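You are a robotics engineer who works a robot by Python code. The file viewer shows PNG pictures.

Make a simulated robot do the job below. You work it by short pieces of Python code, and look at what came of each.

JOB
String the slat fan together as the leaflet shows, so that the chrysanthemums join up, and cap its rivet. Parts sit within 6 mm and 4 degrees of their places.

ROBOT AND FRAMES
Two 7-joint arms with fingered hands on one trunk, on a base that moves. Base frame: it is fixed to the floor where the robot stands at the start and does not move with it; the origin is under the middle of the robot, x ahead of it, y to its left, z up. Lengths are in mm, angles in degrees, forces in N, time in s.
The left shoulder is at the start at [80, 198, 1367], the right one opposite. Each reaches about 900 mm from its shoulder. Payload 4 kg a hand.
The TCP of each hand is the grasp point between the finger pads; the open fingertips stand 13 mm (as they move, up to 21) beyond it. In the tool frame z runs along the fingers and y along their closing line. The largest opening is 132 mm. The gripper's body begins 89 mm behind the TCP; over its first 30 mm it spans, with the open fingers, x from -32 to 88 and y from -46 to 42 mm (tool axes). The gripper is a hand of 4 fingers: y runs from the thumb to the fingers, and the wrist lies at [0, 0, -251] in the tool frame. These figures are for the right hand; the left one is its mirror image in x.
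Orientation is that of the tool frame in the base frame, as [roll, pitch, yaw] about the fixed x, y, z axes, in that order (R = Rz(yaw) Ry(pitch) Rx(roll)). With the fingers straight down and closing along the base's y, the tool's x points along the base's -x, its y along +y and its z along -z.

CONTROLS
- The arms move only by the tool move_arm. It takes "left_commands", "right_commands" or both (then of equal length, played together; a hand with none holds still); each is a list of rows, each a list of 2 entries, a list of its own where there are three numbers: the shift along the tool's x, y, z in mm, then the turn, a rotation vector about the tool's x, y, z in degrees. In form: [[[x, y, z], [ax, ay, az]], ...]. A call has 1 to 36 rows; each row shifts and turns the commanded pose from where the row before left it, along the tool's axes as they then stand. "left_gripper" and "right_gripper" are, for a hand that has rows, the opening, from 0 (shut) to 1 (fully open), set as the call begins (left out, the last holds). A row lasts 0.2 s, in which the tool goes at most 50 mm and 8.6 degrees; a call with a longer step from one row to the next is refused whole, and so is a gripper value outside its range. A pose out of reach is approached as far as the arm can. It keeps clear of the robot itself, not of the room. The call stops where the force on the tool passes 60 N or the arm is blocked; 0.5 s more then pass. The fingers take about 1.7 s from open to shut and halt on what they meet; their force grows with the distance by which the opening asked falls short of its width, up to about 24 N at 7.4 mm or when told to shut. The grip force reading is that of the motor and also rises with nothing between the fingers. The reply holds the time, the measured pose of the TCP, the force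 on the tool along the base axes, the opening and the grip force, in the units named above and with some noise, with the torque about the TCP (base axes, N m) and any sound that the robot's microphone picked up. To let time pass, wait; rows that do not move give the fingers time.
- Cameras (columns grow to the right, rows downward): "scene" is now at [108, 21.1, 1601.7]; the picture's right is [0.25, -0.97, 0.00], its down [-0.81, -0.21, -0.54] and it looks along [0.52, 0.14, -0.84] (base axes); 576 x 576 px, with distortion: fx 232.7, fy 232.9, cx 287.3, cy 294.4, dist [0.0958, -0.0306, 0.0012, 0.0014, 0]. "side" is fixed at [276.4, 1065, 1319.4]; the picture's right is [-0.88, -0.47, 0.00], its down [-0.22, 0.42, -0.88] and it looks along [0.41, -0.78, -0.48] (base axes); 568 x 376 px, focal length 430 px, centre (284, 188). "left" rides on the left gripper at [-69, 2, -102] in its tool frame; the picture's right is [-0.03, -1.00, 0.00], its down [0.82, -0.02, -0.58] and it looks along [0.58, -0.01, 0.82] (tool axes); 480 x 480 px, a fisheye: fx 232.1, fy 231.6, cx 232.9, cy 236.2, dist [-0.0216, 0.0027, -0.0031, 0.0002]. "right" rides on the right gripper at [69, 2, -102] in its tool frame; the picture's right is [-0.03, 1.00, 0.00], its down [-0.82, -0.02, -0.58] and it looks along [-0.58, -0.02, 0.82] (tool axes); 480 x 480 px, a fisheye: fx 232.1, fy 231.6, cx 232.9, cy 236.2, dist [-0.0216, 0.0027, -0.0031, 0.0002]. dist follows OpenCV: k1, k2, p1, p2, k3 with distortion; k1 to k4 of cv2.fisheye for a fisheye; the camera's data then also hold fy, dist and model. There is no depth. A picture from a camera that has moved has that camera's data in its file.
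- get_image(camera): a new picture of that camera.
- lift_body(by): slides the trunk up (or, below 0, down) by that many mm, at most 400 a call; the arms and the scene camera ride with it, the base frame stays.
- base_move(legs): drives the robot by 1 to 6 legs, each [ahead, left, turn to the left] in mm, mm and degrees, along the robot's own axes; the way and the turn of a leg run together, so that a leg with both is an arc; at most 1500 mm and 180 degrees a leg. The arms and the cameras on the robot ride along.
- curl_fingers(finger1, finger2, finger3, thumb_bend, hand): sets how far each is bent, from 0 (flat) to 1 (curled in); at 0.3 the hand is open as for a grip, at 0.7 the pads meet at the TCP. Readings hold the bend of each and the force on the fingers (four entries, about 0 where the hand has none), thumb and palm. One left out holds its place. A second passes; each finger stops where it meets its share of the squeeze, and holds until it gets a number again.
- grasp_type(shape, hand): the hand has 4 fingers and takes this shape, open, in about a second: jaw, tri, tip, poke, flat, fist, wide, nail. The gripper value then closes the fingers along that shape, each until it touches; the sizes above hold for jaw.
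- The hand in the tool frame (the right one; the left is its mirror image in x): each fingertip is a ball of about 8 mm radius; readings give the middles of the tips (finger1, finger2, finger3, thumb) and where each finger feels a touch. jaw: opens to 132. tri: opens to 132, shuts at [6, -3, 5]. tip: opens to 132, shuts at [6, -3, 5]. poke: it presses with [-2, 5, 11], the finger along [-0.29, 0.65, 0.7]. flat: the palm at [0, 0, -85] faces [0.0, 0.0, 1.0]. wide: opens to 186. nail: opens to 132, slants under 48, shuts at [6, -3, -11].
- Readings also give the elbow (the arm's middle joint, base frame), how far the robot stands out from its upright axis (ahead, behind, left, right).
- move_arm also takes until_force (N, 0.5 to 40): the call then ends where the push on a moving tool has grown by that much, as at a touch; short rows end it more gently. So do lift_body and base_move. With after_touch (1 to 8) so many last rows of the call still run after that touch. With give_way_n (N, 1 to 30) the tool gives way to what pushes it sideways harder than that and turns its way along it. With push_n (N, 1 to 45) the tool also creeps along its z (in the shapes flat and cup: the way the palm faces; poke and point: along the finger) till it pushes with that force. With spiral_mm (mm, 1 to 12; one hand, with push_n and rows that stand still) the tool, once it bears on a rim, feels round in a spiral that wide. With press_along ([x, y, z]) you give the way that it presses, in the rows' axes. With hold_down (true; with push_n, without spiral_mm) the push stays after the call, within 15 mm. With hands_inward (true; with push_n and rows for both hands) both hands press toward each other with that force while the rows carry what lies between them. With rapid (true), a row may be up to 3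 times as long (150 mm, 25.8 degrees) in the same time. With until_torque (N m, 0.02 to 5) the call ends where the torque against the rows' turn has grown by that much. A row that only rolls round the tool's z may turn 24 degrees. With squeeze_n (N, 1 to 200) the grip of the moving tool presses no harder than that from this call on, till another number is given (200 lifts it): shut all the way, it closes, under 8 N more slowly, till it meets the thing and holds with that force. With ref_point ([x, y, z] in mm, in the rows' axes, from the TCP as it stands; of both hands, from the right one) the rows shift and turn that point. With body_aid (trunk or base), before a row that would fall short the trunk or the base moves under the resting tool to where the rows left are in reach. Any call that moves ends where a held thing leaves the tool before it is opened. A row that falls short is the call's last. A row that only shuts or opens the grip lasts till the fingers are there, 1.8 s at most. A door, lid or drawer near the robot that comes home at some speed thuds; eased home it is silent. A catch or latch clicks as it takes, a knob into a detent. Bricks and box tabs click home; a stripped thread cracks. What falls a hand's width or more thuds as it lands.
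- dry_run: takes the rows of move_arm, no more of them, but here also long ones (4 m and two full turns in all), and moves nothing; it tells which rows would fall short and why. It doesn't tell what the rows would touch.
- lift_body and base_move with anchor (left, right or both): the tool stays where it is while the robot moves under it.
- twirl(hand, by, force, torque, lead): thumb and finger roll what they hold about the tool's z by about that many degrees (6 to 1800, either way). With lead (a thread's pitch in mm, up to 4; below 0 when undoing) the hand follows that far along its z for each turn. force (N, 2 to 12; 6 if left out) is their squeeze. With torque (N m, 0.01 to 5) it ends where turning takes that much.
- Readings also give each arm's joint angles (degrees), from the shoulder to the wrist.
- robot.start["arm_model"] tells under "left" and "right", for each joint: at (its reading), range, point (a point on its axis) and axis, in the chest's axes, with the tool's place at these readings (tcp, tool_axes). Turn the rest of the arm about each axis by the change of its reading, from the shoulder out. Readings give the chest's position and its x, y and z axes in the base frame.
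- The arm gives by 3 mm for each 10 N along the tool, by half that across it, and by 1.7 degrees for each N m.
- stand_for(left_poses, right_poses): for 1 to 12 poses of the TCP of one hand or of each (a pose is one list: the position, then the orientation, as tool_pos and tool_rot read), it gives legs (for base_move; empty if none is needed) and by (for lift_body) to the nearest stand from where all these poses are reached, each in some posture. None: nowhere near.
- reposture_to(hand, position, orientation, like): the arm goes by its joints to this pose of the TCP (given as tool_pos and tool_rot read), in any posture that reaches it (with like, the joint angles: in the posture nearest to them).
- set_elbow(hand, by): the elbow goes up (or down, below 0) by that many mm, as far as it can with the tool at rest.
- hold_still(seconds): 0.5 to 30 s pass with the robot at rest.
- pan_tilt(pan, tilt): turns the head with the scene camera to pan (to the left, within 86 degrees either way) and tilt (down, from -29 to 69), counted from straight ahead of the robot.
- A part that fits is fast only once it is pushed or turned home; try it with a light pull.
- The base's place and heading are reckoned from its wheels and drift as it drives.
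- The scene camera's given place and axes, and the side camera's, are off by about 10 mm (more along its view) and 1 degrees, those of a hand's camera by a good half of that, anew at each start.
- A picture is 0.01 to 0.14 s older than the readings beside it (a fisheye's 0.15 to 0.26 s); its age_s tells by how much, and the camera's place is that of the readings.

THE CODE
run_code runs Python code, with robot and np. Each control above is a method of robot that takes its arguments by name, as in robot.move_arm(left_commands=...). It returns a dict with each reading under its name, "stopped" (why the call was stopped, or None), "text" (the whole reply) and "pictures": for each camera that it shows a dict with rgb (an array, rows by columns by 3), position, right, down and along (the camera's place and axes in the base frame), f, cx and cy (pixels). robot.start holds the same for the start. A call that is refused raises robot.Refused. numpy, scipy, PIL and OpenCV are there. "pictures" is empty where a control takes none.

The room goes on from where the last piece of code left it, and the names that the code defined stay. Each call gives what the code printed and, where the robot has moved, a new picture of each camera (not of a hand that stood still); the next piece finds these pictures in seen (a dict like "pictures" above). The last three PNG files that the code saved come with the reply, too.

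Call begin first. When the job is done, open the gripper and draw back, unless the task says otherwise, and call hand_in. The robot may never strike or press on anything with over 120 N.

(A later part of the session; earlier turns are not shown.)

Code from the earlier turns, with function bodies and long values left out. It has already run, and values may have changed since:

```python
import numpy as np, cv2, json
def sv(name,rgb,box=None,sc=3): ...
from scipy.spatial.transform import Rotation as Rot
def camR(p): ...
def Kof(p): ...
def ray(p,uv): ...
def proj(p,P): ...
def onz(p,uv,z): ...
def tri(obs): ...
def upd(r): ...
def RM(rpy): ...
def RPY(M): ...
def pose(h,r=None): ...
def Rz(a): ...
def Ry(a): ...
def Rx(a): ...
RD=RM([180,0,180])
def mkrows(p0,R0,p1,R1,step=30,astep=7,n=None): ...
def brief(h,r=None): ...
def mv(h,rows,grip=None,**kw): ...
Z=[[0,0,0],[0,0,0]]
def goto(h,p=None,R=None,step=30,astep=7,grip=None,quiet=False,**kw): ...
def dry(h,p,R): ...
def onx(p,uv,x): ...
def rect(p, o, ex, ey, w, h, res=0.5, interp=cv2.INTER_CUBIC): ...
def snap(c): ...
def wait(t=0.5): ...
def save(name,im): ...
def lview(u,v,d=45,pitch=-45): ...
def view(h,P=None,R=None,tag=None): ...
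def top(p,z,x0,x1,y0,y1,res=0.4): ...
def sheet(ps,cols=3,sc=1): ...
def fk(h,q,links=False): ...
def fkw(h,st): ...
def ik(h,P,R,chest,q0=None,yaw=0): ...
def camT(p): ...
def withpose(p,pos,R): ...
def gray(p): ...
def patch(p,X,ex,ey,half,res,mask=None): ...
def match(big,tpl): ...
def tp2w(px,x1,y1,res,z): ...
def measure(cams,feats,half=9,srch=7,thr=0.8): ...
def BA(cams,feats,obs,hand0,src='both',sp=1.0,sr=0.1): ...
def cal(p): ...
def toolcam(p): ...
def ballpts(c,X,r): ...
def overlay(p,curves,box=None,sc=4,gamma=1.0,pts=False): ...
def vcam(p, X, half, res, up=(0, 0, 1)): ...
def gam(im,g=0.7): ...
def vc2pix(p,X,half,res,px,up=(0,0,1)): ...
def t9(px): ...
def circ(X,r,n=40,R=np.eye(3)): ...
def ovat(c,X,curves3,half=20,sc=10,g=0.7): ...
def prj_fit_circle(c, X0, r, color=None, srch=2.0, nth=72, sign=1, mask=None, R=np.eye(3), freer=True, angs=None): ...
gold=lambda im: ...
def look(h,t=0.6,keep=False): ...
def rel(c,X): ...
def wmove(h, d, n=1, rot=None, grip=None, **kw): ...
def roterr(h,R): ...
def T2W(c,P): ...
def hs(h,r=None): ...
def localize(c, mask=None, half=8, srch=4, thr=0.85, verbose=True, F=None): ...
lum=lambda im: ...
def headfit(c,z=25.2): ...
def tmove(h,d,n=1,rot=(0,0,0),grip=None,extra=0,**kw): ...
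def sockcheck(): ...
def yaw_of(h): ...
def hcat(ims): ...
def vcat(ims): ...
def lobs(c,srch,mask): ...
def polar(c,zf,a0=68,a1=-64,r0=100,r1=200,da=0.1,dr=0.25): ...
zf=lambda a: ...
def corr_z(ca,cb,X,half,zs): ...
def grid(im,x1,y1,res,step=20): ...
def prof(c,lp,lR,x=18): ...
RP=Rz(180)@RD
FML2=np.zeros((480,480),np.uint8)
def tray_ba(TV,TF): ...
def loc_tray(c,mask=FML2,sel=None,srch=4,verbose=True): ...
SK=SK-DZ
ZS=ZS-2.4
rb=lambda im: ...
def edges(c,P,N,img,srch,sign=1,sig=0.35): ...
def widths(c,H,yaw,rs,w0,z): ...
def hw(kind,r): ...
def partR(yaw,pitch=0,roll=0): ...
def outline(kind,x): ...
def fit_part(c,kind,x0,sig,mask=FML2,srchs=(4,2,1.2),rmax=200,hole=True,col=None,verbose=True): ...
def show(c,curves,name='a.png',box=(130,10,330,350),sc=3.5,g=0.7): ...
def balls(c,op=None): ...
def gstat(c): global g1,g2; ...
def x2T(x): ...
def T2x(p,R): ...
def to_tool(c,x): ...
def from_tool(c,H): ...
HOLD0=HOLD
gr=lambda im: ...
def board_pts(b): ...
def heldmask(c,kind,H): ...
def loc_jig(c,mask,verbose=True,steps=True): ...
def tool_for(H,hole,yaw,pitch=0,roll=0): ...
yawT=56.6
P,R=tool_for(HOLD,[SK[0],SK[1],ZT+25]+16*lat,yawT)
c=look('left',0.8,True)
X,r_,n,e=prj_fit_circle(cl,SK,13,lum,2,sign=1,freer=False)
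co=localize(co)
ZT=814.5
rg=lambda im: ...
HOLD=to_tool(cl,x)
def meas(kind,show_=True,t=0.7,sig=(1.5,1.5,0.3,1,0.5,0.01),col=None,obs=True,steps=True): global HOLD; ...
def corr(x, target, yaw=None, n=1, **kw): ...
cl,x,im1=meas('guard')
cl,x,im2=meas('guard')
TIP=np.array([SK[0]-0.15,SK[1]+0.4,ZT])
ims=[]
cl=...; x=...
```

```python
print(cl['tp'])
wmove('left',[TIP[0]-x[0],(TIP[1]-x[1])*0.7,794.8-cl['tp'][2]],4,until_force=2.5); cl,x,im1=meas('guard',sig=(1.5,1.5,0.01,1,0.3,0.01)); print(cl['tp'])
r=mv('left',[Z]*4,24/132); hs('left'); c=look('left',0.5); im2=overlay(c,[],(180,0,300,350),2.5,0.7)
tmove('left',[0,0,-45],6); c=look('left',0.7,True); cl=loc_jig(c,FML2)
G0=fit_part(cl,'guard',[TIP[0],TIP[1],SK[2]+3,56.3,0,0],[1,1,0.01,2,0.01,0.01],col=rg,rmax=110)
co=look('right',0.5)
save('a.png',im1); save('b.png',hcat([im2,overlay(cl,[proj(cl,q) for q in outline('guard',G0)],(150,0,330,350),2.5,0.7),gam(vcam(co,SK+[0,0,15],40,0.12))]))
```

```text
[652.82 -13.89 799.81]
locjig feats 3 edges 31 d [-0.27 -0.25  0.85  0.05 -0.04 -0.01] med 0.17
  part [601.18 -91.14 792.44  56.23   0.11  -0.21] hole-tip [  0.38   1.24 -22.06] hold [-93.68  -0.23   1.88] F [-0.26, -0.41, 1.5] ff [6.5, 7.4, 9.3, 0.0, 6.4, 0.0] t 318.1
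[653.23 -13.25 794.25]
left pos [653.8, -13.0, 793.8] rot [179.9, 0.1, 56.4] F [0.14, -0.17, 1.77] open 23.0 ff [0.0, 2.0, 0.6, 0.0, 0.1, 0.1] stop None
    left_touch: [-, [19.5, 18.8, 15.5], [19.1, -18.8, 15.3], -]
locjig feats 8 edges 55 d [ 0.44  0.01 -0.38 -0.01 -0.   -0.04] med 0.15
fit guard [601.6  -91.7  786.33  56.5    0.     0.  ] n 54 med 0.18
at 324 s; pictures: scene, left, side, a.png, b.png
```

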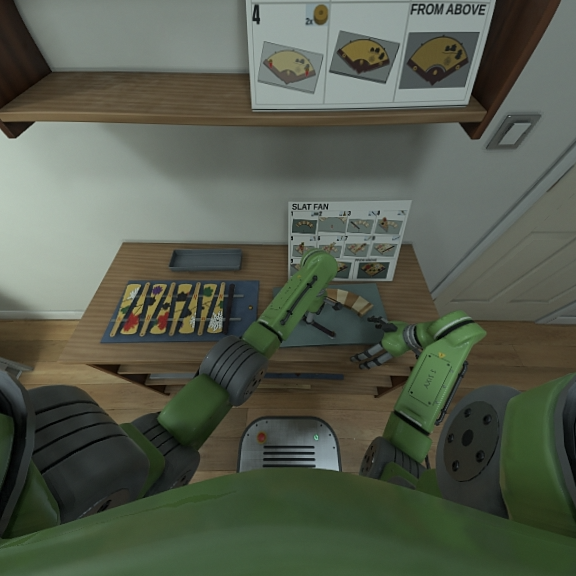

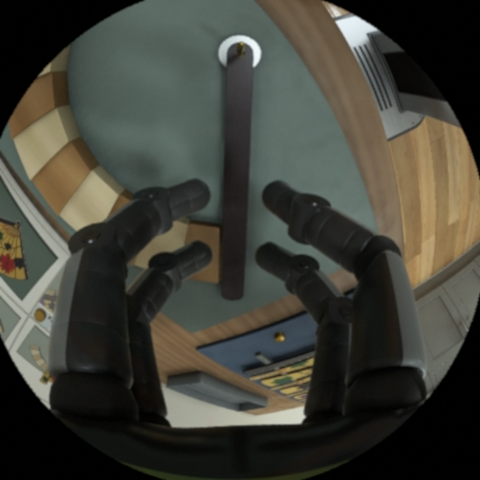

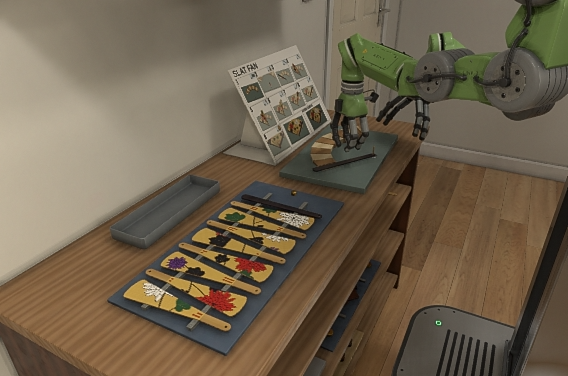

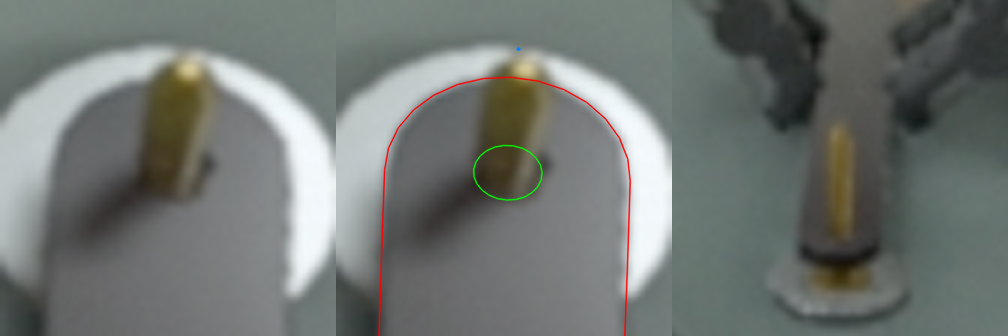

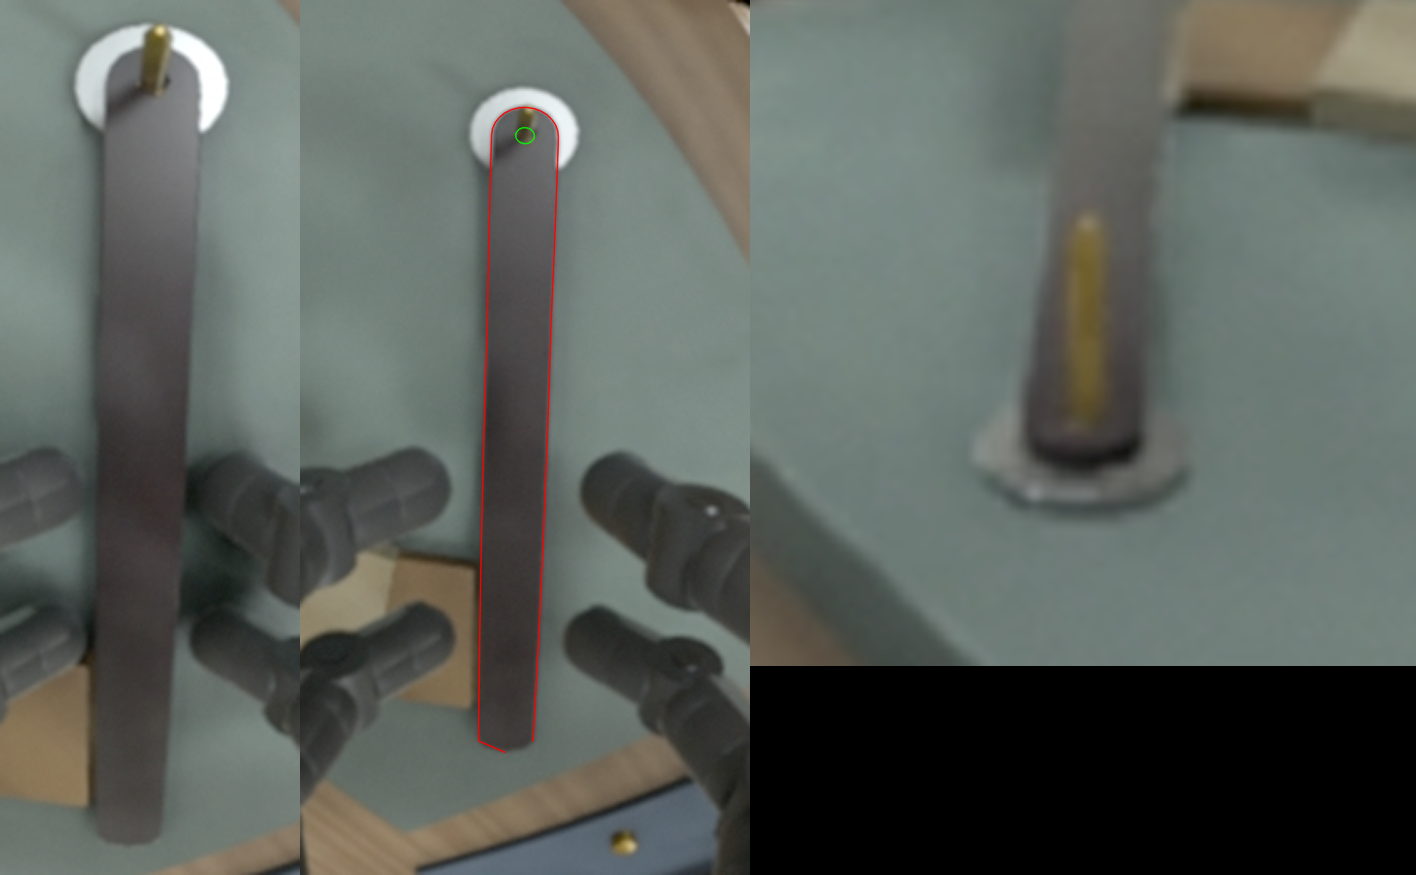

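```python
def preshape(oa,ob):
    a=0.7-oa/330; b_=0.7-ob/330
    return upd(robot.curl_fingers(finger1=a,thumb_bend=a,finger2=b_,finger3=b_,hand='left'))
def tips(n=1):
    T=np.array([wait(0.5)['left_fingertips'] for _ in range(n)]).mean(0); return T
tmove('left',[0,0,-25],2)
goto('left',[705,468,850],RP,step=30); wait(0.5); goto('left',[705,468,802],RP,step=10)
r=preshape(25,33); print(r['left_fingertips'],r['left_bend'],r['left_opening']); print(tips(4))
c=look('left',0.5); c=loc_tray(c)
SX=fit_part(c,'slat',[611,468,ZS,0,0,0],[5,5,0.01,3,0.01,0.01]); print(c['tp'],RPY(c['tR']))
show(c,outline('slat',SX)+balls(c,(25,33)),box=(110,10,370,350))
```

```text
left t 328.5 pos [707.2, 468.8, 849.6] rot [179.8, -0.2, 0.1] F [-1.2, -0.4, -0.1] open 25.0 gf 0.1 stopped None
left t 330.5 pos [703.0, 468.3, 800.6] rot [-179.8, 0.0, 0.2] F [-0.3, 0.2, -0.6] open 25.0 gf 0.0 stopped None
[[-17.6, 21.2, 5.5], [18.4, 23.9, 5.4], [17.6, -23.9, 4.4], [-18.2, -20.3, 5.7]] [0.62, 0.6, 0.61, 0.62] 26.9
[[-17.6  21.2   5.5]
 [ 18.4  23.9   5.4]
 [ 17.6 -23.9   4.4]
 [-18.2 -20.3   5.7]]
loc n 37 d [-0.05 -0.49 -0.07  0.02  0.06  0.03] med 0.19
fit slat [611.27 466.88 778.42   0.18  -0.    -0.  ] n 68 med 0.13
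[702.85 468.21 800.63] [-179.78    0.06    0.23]
at 334 s; pictures: scene, left, side, a.png
```

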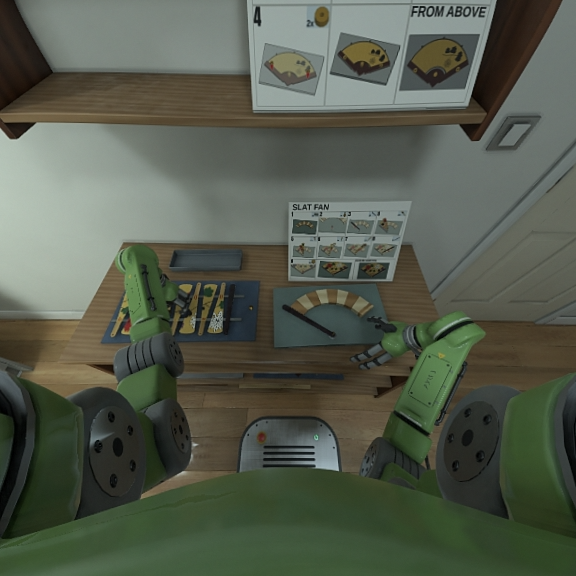

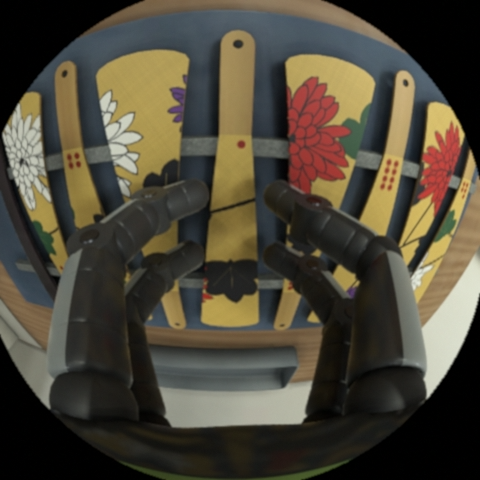

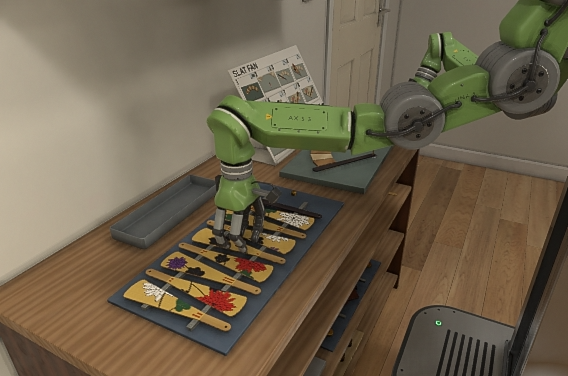

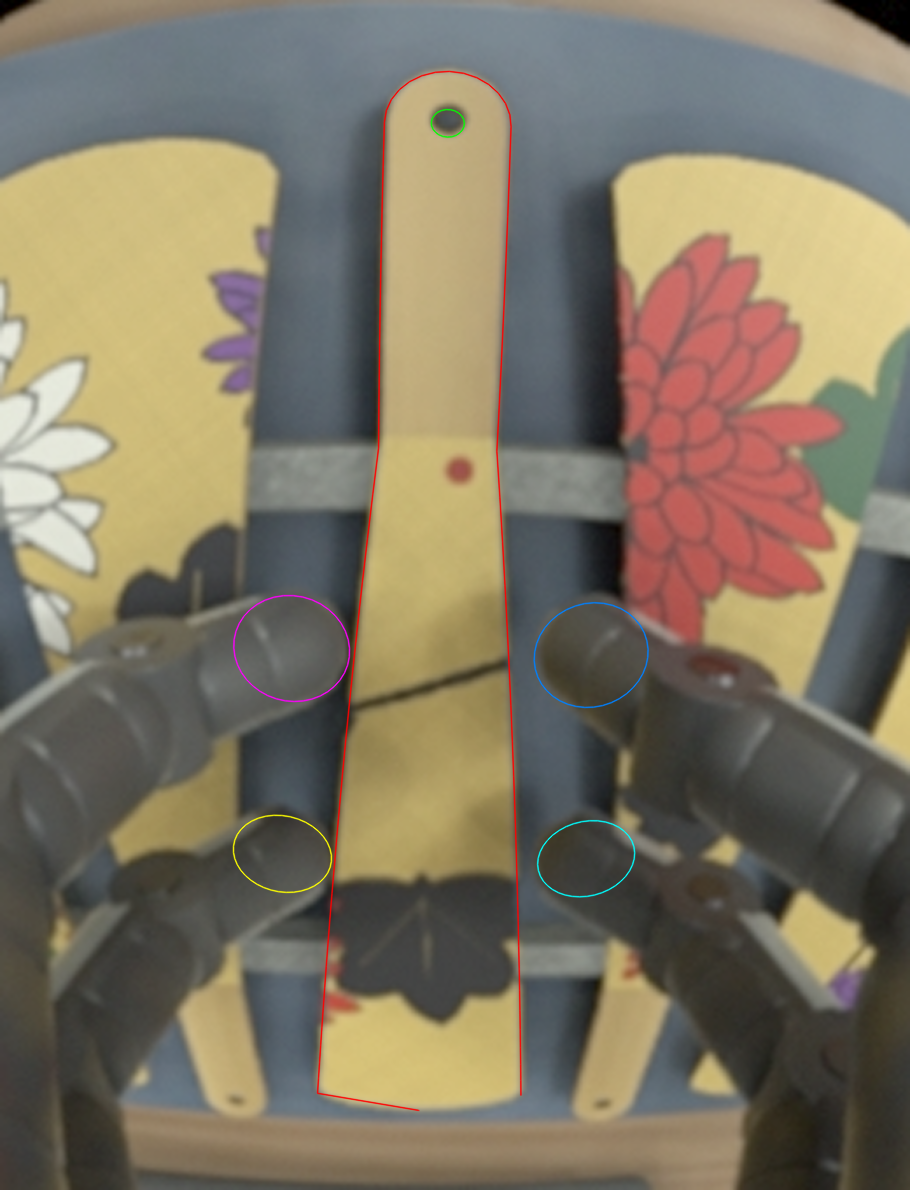

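```python
def grasp_target(SX,r=93):
    R=Rz(SX[3]+180)@RD; return SX[:3]+r*Rz(SX[3])[:,0]+R@[0,0.4,0],R
def approach(c,SX,z,n,r=93,**kw):
    P,R=grasp_target(SX,r); P[2]=z; e=Rot.from_matrix(R@c['tR'].T).as_rotvec(degrees=True)
    return wmove('left',P-c['tp'],n,rot=e if np.abs(e).max()>0.35 else None,**kw)
def pstat(t=0.7,kind='slat',z=None):
    global SX
    c=look('left',t); hs('left')
    # depth from the part itself plus the reading
    x=fit_part(c,kind,SX,[3,3,0.01,2,0.01,0.01],verbose=False); x2=fit_part(c,kind,x,[3,3,3,2,0.01,0.01],verbose=False); SX=x
    print('   fit',x,'rel',to_tool(c,x)[0],'free z rel',to_tool(c,x2)[0],'lat err',(c['tR'].T@(grasp_target(x)[0]-c['tp']))[1].round(2)); return c
approach(c,SX,794,2); c=pstat()
approach(c,SX,788,4,until_force=3); c=pstat(); print(loc_tray(c)['tp'])
approach(c,SX,782.4,5,until_force=3); c=pstat(); cl=loc_tray(c); print(cl['tp'])
show(c,outline('slat',SX),box=(110,10,370,350))
```

```text
left pos [705.5, 468.2, 793.7] rot [-179.8, 0.0, 0.2] F [0.04, -0.05, 0.26] open 26.9 ff [0.1, 0.0, 0.0, 0.1, 0.1, 0.0] stop None
   fit [611.8  468.43 778.42   0.17  -0.    -0.  ] rel [-93.69  -0.51  15.29] free z rel [-95.13  -0.63  19.16] lat err -0.06
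left pos [704.6, 467.6, 787.8] rot [-179.8, 0.0, 0.2] F [0.31, -0.17, 0.18] open 26.9 ff [0.1, 0.0, 0.1, 0.0, 0.0, 0.0] stop None
   fit [612.37 467.58 778.42   0.16  -0.    -0.  ] rel [-92.23  -0.27   9.39] free z rel [-93.95  -0.39  14.  ] lat err 0.19
loc n 26 d [-0.75 -0.66  1.03  0.01  0.04  0.01] med 0.2
[703.85 466.94 788.83]
left pos [704.1, 467.4, 782.9] rot [-179.8, 0.0, 0.2] F [0.08, 0.14, -0.09] open 26.4 ff [0.0, 0.0, 0.0, 0.0, 0.0, 0.0] stop None
   fit [611.21 467.21 778.41   0.16  -0.    -0.  ] rel [-92.89  -0.12   4.49] free z rel [-94.4   -0.19   8.19] lat err 0.34
loc n 22 d [ 0.26 -0.15  0.1  -0.07  0.01 -0.01] med 0.41
[704.36 467.25 783.  ]
at 339 s; pictures: scene, left, side, a.png
```

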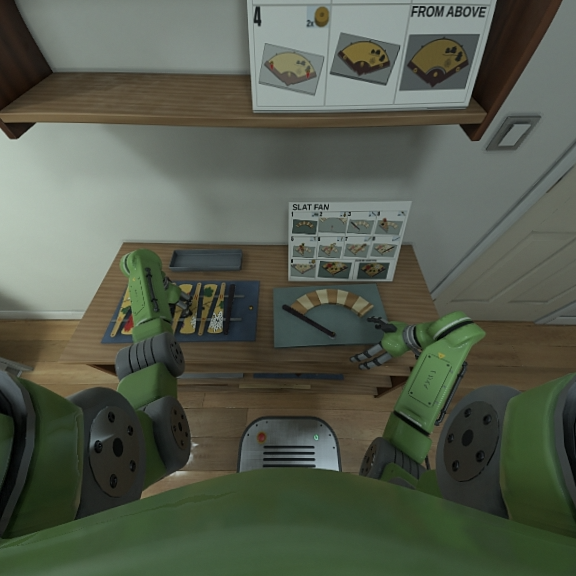

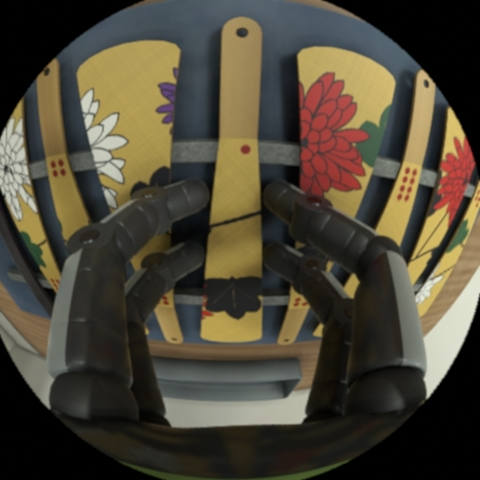

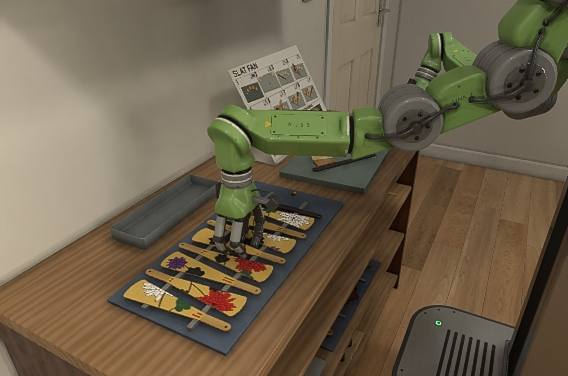

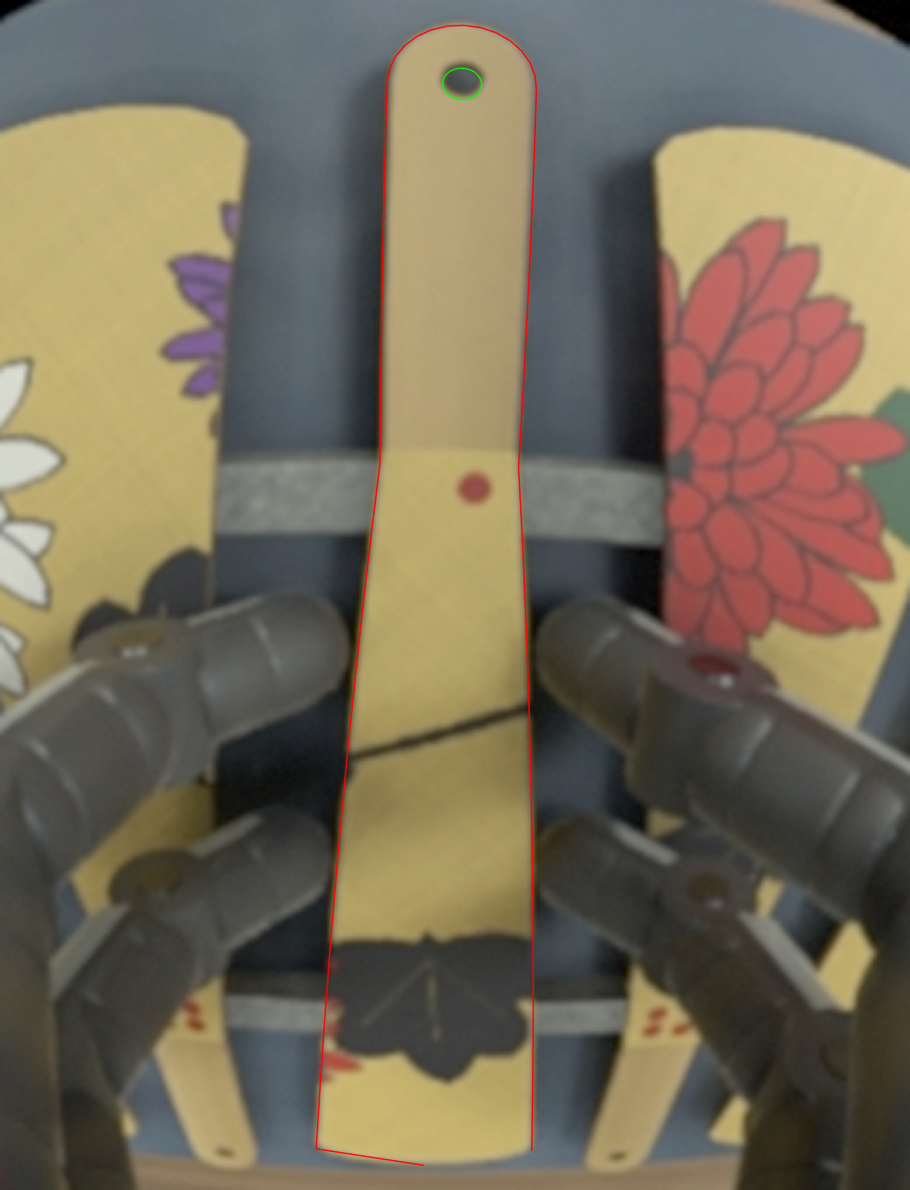

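```python
rs=np.arange(5,205,10.); a,b_=widths(cl,fit_part(cl,'slat',SX,[3,3,0.01,2,0.01,0.01])[:2],SX[3],rs,hw('slat',rs),ZS); print(((a+b_)/2-hw('slat',rs)))
tmove('left',[0,0,0.7],1); wait(0.5)
r=mv('left',[Z]*6,0,squeeze_n=8); c=pstat(0.5); print(c['st']['left_fingertips'],c['st']['left_gripper_force'])
cpre=c; HOLD=to_tool(c,SX)
save('a.png',overlay(c,[proj(c,q) for q in outline('slat',SX)],(160,10,320,350),3.5,0.7))
```

```text
fit slat [611.42 467.08 778.41   0.15  -0.    -0.  ] n 70 med 0.15
[-0.33 -0.32 -0.3  -0.29 -0.27 -0.18  0.06 -0.1   0.11 -0.62  0.08 -0.07 -0.01  0.15  0.08  0.25  0.03  0.03 -0.1  -0.08]
left pos [704.8, 467.2, 782.1] rot [-179.9, 0.0, 0.2] F [0.17, -0.39, 0.83] open 22.7 ff [6.7, 7.7, 7.0, 0.1, 6.9, 0.0] stop None
    left_touch: [[-17.9, 12.5, 4.4], [19.0, 15.6, 6.0], [18.7, -15.3, 4.2], [-17.1, -10.9, 5.7]]
   fit [611.69 465.93 778.41   0.57  -0.    -0.  ] rel [-93.12   0.95   3.69] free z rel [-94.59   0.86   7.34] lat err 0.74
[[-17.8, 16.7, 4.8], [17.7, 20.8, 5.4], [17.8, -21.0, 4.8], [-18.6, -16.3, 4.8]] 8.0
at 343 s; pictures: scene, left, side, a.png
```

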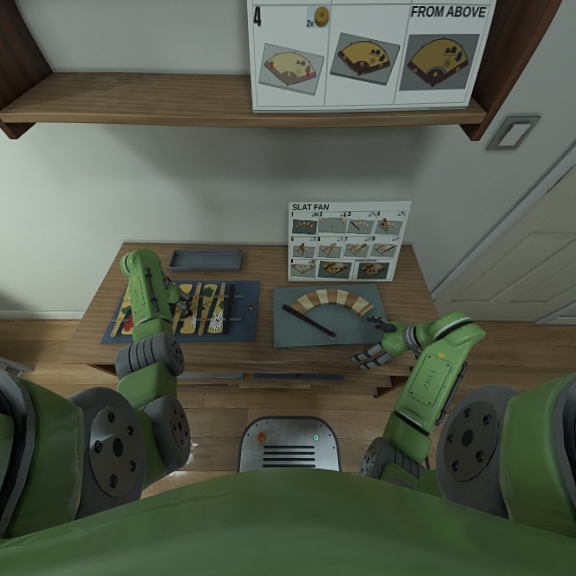

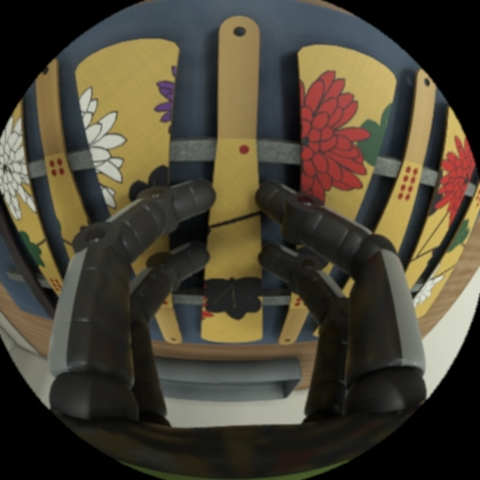

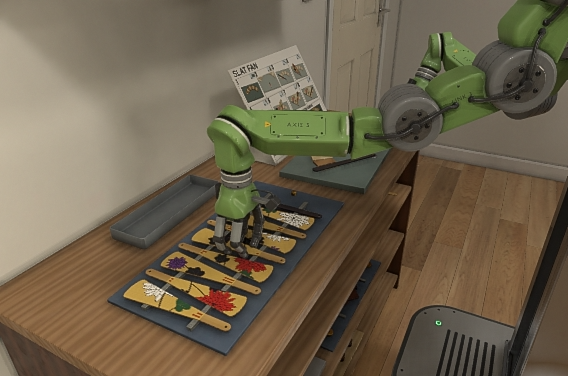

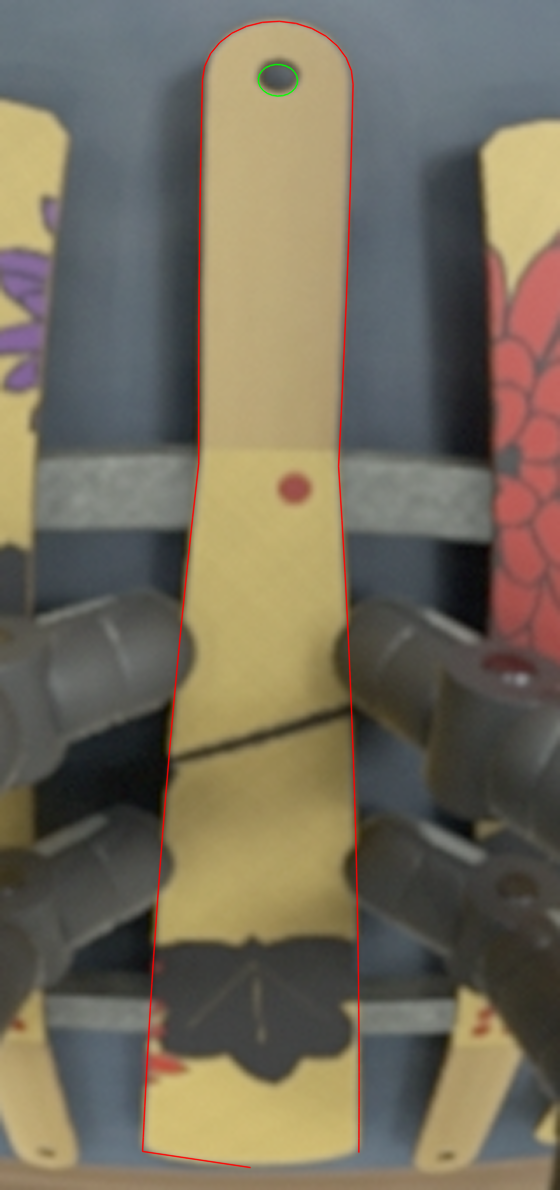

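```python
def hw(kind,r):
    r=np.asarray(r,float)
    return np.maximum(8.15,8.45+0.114*(r-49)) if kind=='slat' else np.interp(r,[0,50,200],[8.0,8.0,10.6])
def heldfit(c,kind,col=None):
    # pose of the held part; prior is the pose at the grasp
    x0=from_tool(c,HOLD0); xs=from_tool(c,HOLD)
    x=fit_part(c,kind,np.r_[xs[:2],x0[2],xs[3],x0[4],x0[5]],(1.5,1.5,0.1,1,0.3,0.01),col=col or (rg if kind=='guard' else rb),verbose=False,rmax=200 if kind=='guard' else 72,srchs=(3,1.5,1.2))
    return x
def farend(c,kind):
    # shift of the blade's end in the picture since the grasp (px)
    u=proj(cpre,from_tool(cpre,HOLD0)[:3]+partR(*from_tool(cpre,HOLD0)[3:])@[170,0,0])[0].round().astype(int)
    tpl=cpre['rgb'][u[1]-16:u[1]+12,u[0]-14:u[0]+14].astype(np.float32); big=c['rgb'][u[1]-24:u[1]+20,u[0]-22:u[0]+22].astype(np.float32)
    d,sc=match(big,tpl); return (None if d is None else d.round(2)),round(sc,2)
def meas(kind,t=0.7,obs=True,steps=True):
    global HOLD
    c=look('left',t); cl=loc_jig(c,heldmask(c,kind,HOLD),steps=steps)
    x=heldfit(cl,kind); HOLD=to_tool(cl,x); st=c['st']
    print('  part',x,'hole-tip',x[:3]-TIP,'hold',HOLD[0],'tpz',cl['tp'][2].round(1),'far',farend(c,kind),'F',st['left_mean force'],'ff',st['left_finger forces'],'t',st['time'])
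    ims=[ovat(cl,x[:3],[],28,6),ovat(cl,x[:3],outline(kind,x)+[[TIP]],28,6)]
    if obs: co=snap('right'); co['tp'],co['tR']=pose('right'); co['hand']='right'; co=cal(co); ims.append(gam(vcam(co,SK+[0,0,22],30,60/336)))
    return cl,x,hcat(ims)
def lift(): 
    mv('left',[[[0,0,-2],[0,0,0]],[[0,0,-4],[0,0,0]]]+[[[0,0,-8],[0,0,0]]]*2+[[[0,0,-14],[0,0,0]]]*4)
def carry(kind,yaw,pitch=0,via=None):
    P,R=tool_for(HOLD,TIP+[0,0,40],yaw,pitch)
    t=dry('left',P,R) if via is None else 'every'
    if not t.startswith('every'): print(t); raise Exception('reach')
    if via is not None: goto('left',*via,step=25,astep=6)
    goto('left',P,R,step=25,astep=6); wait(0.5)
    P,R=tool_for(HOLD,TIP+[0,0,14],yaw,pitch); goto('left',P,R,step=8)
YAWS={k:48.9-13*(k-1) for k in range(1,9)}
SX=fit_part(c,'slat',SX,[3,3,0.01,2,0.01,0.01]); HOLD0=HOLD=to_tool(c,SX); print(HOLD[0])
lift(); c=look('left',0.5); hs('left'); print(to_tool(c,heldfit(c,'slat'))[0],farend(c,'slat'))
carry('slat',YAWS[1]); cl,x,im1=meas('slat')
corr(x,TIP+[0,0,2+2.5],YAWS[1],3); cl,x,im2=meas('slat')
save('a.png',vcat([im1,im2]))
```

```text
fit slat [611.33 465.92 778.41   0.58  -0.    -0.  ] n 70 med 0.04
[-93.47   0.96   3.69]
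left pos [706.0, 466.8, 861.6] rot [-179.8, 0.0, 0.2] F [-0.3, -0.11, 0.09] open 22.7 ff [6.8, 6.8, 6.8, 0.0, 6.7, 0.0] stop None
    left_touch: [[-16.9, 12.0, 5.3], [18.8, 15.3, 5.5], [18.0, -15.2, 5.3], [-18.0, -10.8, 4.7]]
[-92.5    0.98   3.72] (array([ 0.06, -0.23]), 1.0)
left t 350.4 pos [659.5, -21.7, 859.3] rot [-179.7, 0.4, 48.3] F [0.0, -0.3, -0.3] open 23.6 gf 7.5 stopped None
left t 352.3 pos [663.2, -21.8, 832.8] rot [179.7, -0.4, 48.6] F [-1.1, 0.7, -1.2] open 23.6 gf 8.4 stopped None
locjig feats 6 edges 45 d [-1.44  0.39 -0.58  0.01  0.05  0.07] med 0.1
  part [600.38 -91.37 827.8   48.53   0.2   -0.36] hole-tip [-0.43  1.01 13.3 ] hold [-93.09   0.1    3.71] tpz 832.1 far (array([-1.02,  0.31]), 0.99) F [-0.12, -0.08, 0.04] ff [6.3, 7.2, 7.3, 0.0, 6.0, 0.1] t 353.0
locjig feats 5 edges 39 d [-1.43 -0.48 -0.84  0.03  0.23  0.01] med 0.12
  part [600.04 -91.14 819.31  48.06   0.09  -0.21] hole-tip [-0.77  1.24  4.81] hold [-92.93  -0.68   3.72] tpz 823.5 far (array([-1.43,  0.48]), 0.99) F [0.09, -0.01, 0.05] ff [6.4, 7.0, 7.4, 0.0, 5.8, 0.1] t 354.8
at 355 s; pictures: scene, left, side, a.png
```

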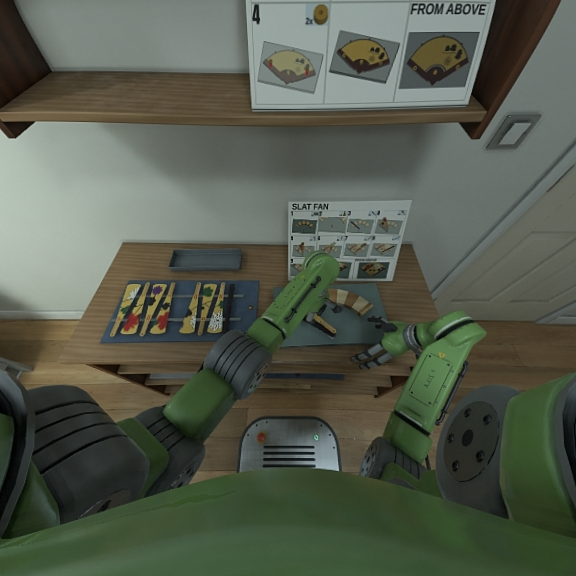

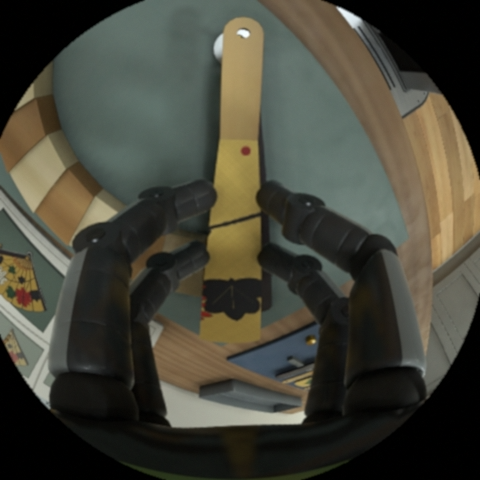

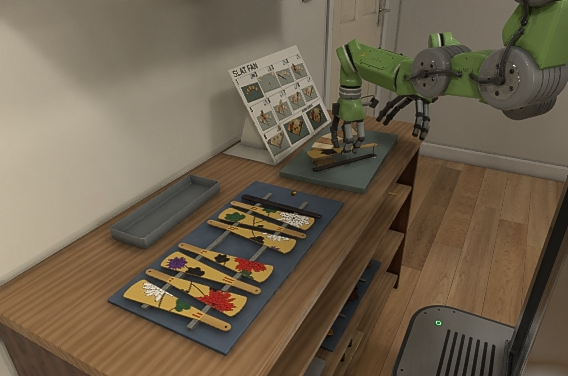

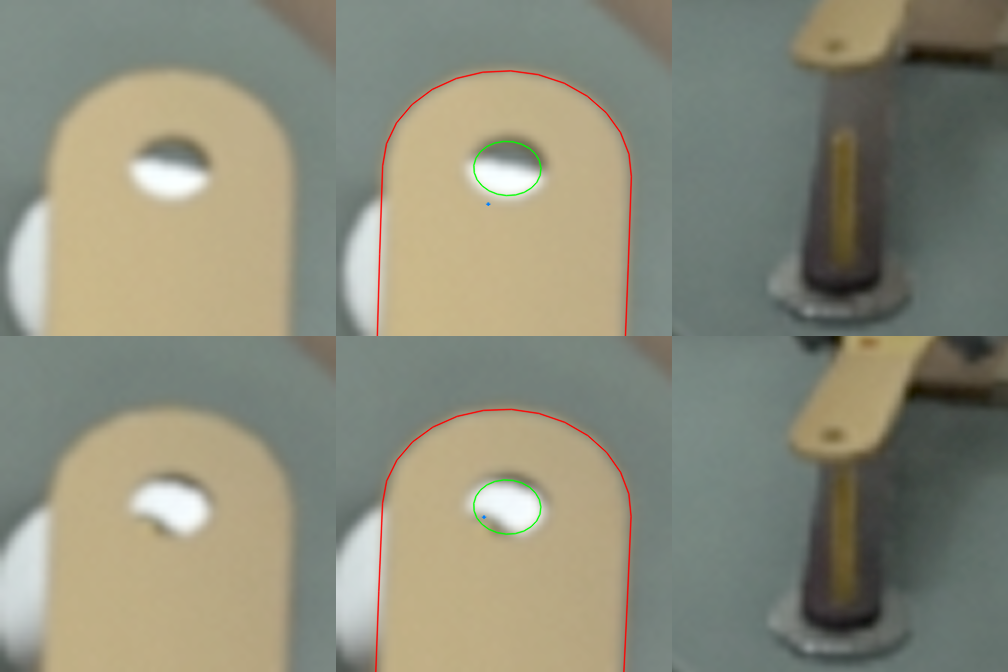

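```python
TIP=TIP+[0.1,0.7,0]
corr(x,TIP+[0,0,2+1.5],YAWS[1]+0.1,2); cl,x,im1=meas('slat',0.9)
cl,x,im2=meas('slat',0.5)
save('a.png',vcat([im1,im2]))
```

```text
locjig feats 5 edges 42 d [-0.14 -0.04  0.92  0.08  0.01 -0.06] med 0.15
  part [600.66 -91.99 817.32  49.08   0.19  -0.04] hole-tip [-0.24 -0.31  2.82] hold [-92.94  -0.68   3.73] tpz 821.6 far (array([-1.43,  0.54]), 0.99) F [0.0, 0.1, -0.07] ff [6.5, 7.0, 7.4, 0.0, 5.8, 0.0] t 356.3
locjig feats 5 edges 41 d [-0.22 -0.41  0.62 -0.01 -0.01  0.01] med 0.14
  part [600.69 -92.34 817.12  49.15   0.14  -0.12] hole-tip [-0.22 -0.65  2.62] hold [-92.93  -0.68   3.72] tpz 821.3 far (array([-1.43,  0.54]), 0.99) F [0.17, 0.03, -0.29] ff [6.4, 7.0, 7.4, 0.0, 5.8, 0.0] t 356.8
at 357 s; pictures: scene, side, a.png
```

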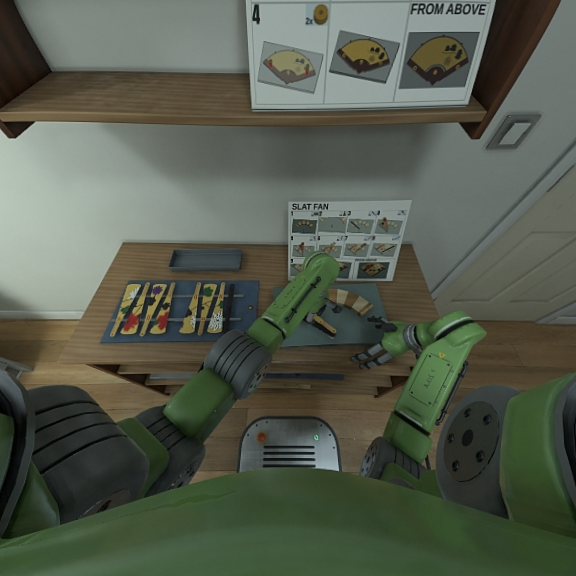

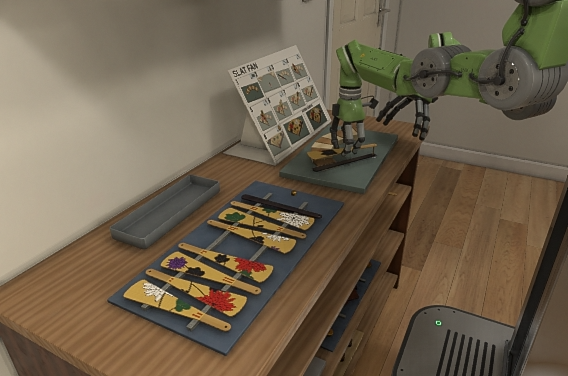

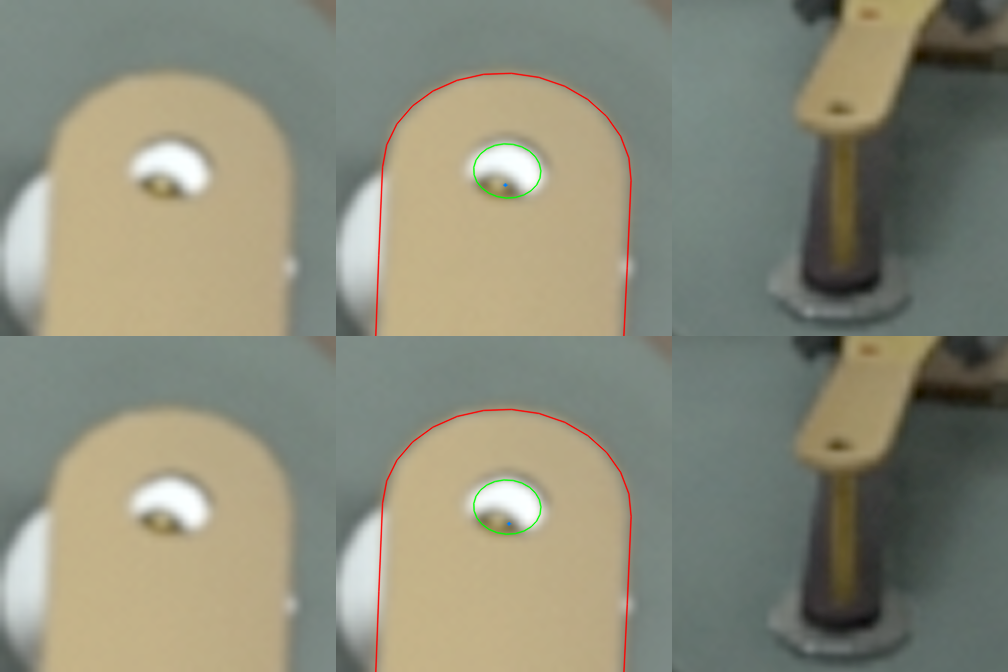

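```python
TIP=np.array([601.3,-92.1,ZT]); ims=[]
corr(x,[TIP[0],TIP[1],809],None,5); cl,x,im=meas('slat'); ims.append(im)
if np.linalg.norm((x[:3]-TIP)[:2])<1.8:
    corr(x,[TIP[0],TIP[1],x[2]+803.2-cl['tp'][2]],None,5,until_force=2.5); cl,x,im=meas('slat'); ims.append(im); hs('left')
save('a.png',vcat(ims))
```

```text
locjig feats 6 edges 44 d [ 0.17 -0.88 -0.38 -0.05 -0.   -0.01] med 0.13
  part [601.15 -93.03 809.28  49.11   0.15  -0.14] hole-tip [-0.15 -0.93 -5.22] hold [-92.88  -0.72   3.71] tpz 813.4 far (array([-1.45,  0.54]), 0.99) F [0.21, 0.13, -0.08] ff [6.4, 7.0, 7.4, 0.0, 5.8, 0.1] t 358.8
locjig feats 5 edges 49 d [-0.84  0.18  0.27  0.03  0.01 -0.09] med 0.12
  part [602.59 -91.61 800.15  49.05   0.31  -0.07] hole-tip [  1.29   0.49 -14.35] hold [-92.65  -0.71   3.7 ] tpz 804.4 far (array([-1.45,  0.51]), 0.99) F [0.1, -0.2, -0.17] ff [6.4, 7.0, 7.4, 0.0, 5.9, 0.1] t 360.9
left pos [664.0, -21.7, 804.1] rot [-180.0, -0.3, 49.7] F [0.1, -0.2, -0.17] open 23.1 ff [6.4, 7.0, 7.4, 0.0, 5.9, 0.1] stop None
    left_touch: [[-18.5, 10.9, 4.5], [18.3, 15.8, 5.2], [18.5, -14.4, 4.2], [-18.1, -11.2, 5.0]]
at 361 s; pictures: scene, left, side, a.png
```

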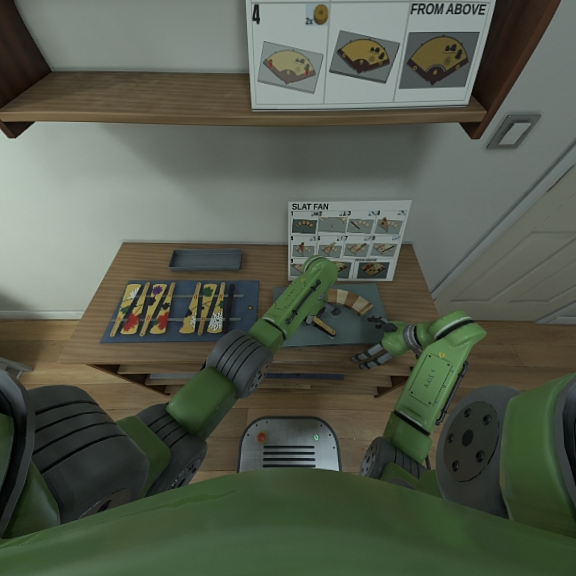

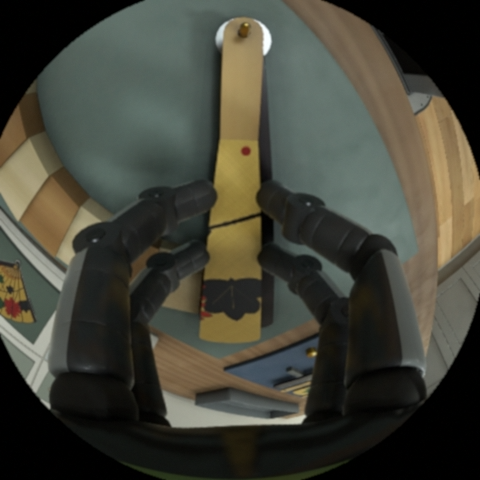

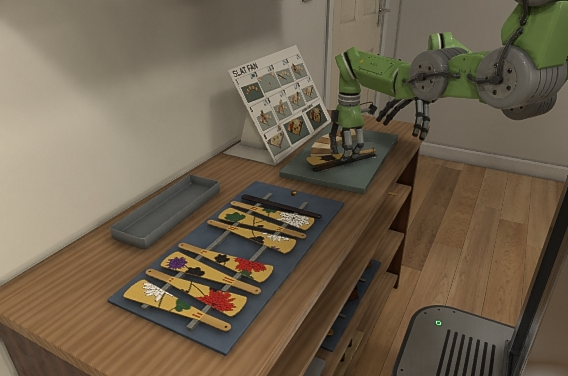

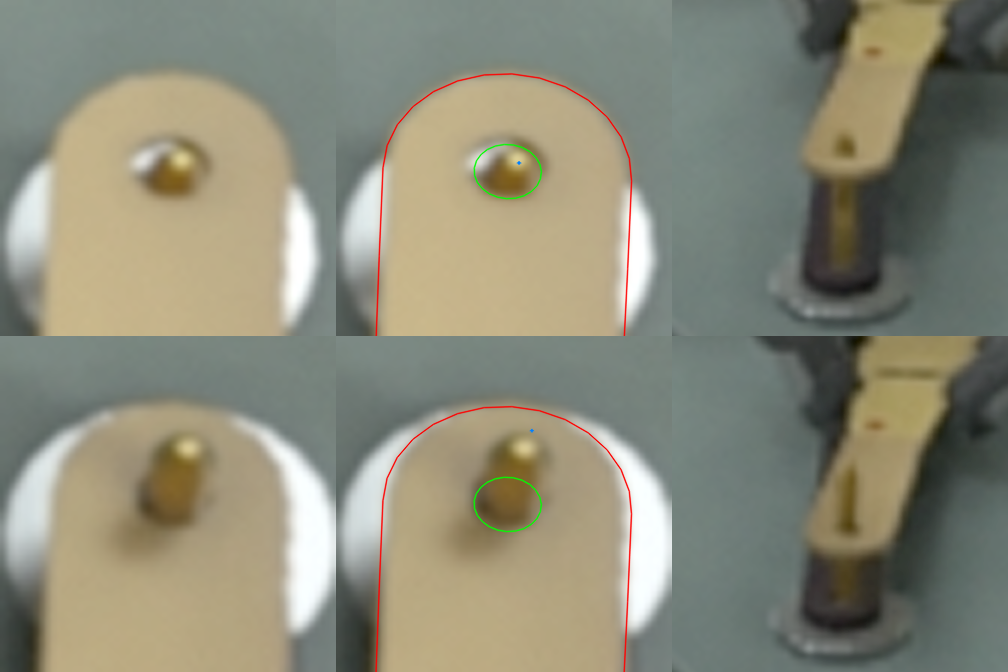

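```python
corr(x,[TIP[0]-0.2,TIP[1]-0.2,x[2]-1.0],None,2); cl,x,im=meas('slat')
def placed(kind,k,yaw,ztop,rmax=110):
    c=look('left',0.7,True); cl=loc_jig(c,FML2,steps=False)
    x=fit_part(cl,kind,[TIP[0],TIP[1],ztop,yaw,0,0],[1,1,0.01,2,0.01,0.01],col=None,rmax=rmax)
    co=look('right',0.5); return cl,x,co
r=preshape(31,39); hs('left'); c=look('left',0.5); im2=overlay(c,[],(170,0,310,350),2.5,0.7)
tmove('left',[0,0,-45],6)
cl,X1,co=placed('slat',1,48.9,788.4,190)
save('a.png',im); save('b.png',hcat([im2,overlay(cl,[proj(cl,q) for q in outline('slat',X1)],(150,0,330,350),2.5,0.7),gam(vcam(co,SK+[0,0,15],40,0.12))]))
```

```text
locjig feats 5 edges 48 d [-0.39  0.17 -0.74 -0.01  0.02 -0.02] med 0.15
  part [601.18 -92.46 798.71  49.11   0.24  -0.09] hole-tip [ -0.12  -0.36 -15.79] hold [-92.87  -0.72   3.7 ] tpz 802.9 far (array([-1.52,  0.53]), 0.99) F [0.32, 0.1, 0.21] ff [6.4, 7.0, 7.4, 0.0, 5.9, 0.1] t 362.4
left pos [662.2, -22.3, 803.6] rot [-180.0, -0.3, 49.7] F [0.03, -0.09, 0.16] open 33.3 ff [0.0, 0.0, 0.0, 0.1, 0.0, 0.1] stop None
locjig feats 8 edges 58 d [-1.25 -0.06  0.38  0.12 -0.06 -0.03] med 0.18
fit slat [601.94 -92.13 788.4   49.36   0.    -0.  ] n 53 med 0.08
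at 367 s; pictures: scene, left, side, a.png, b.png
```

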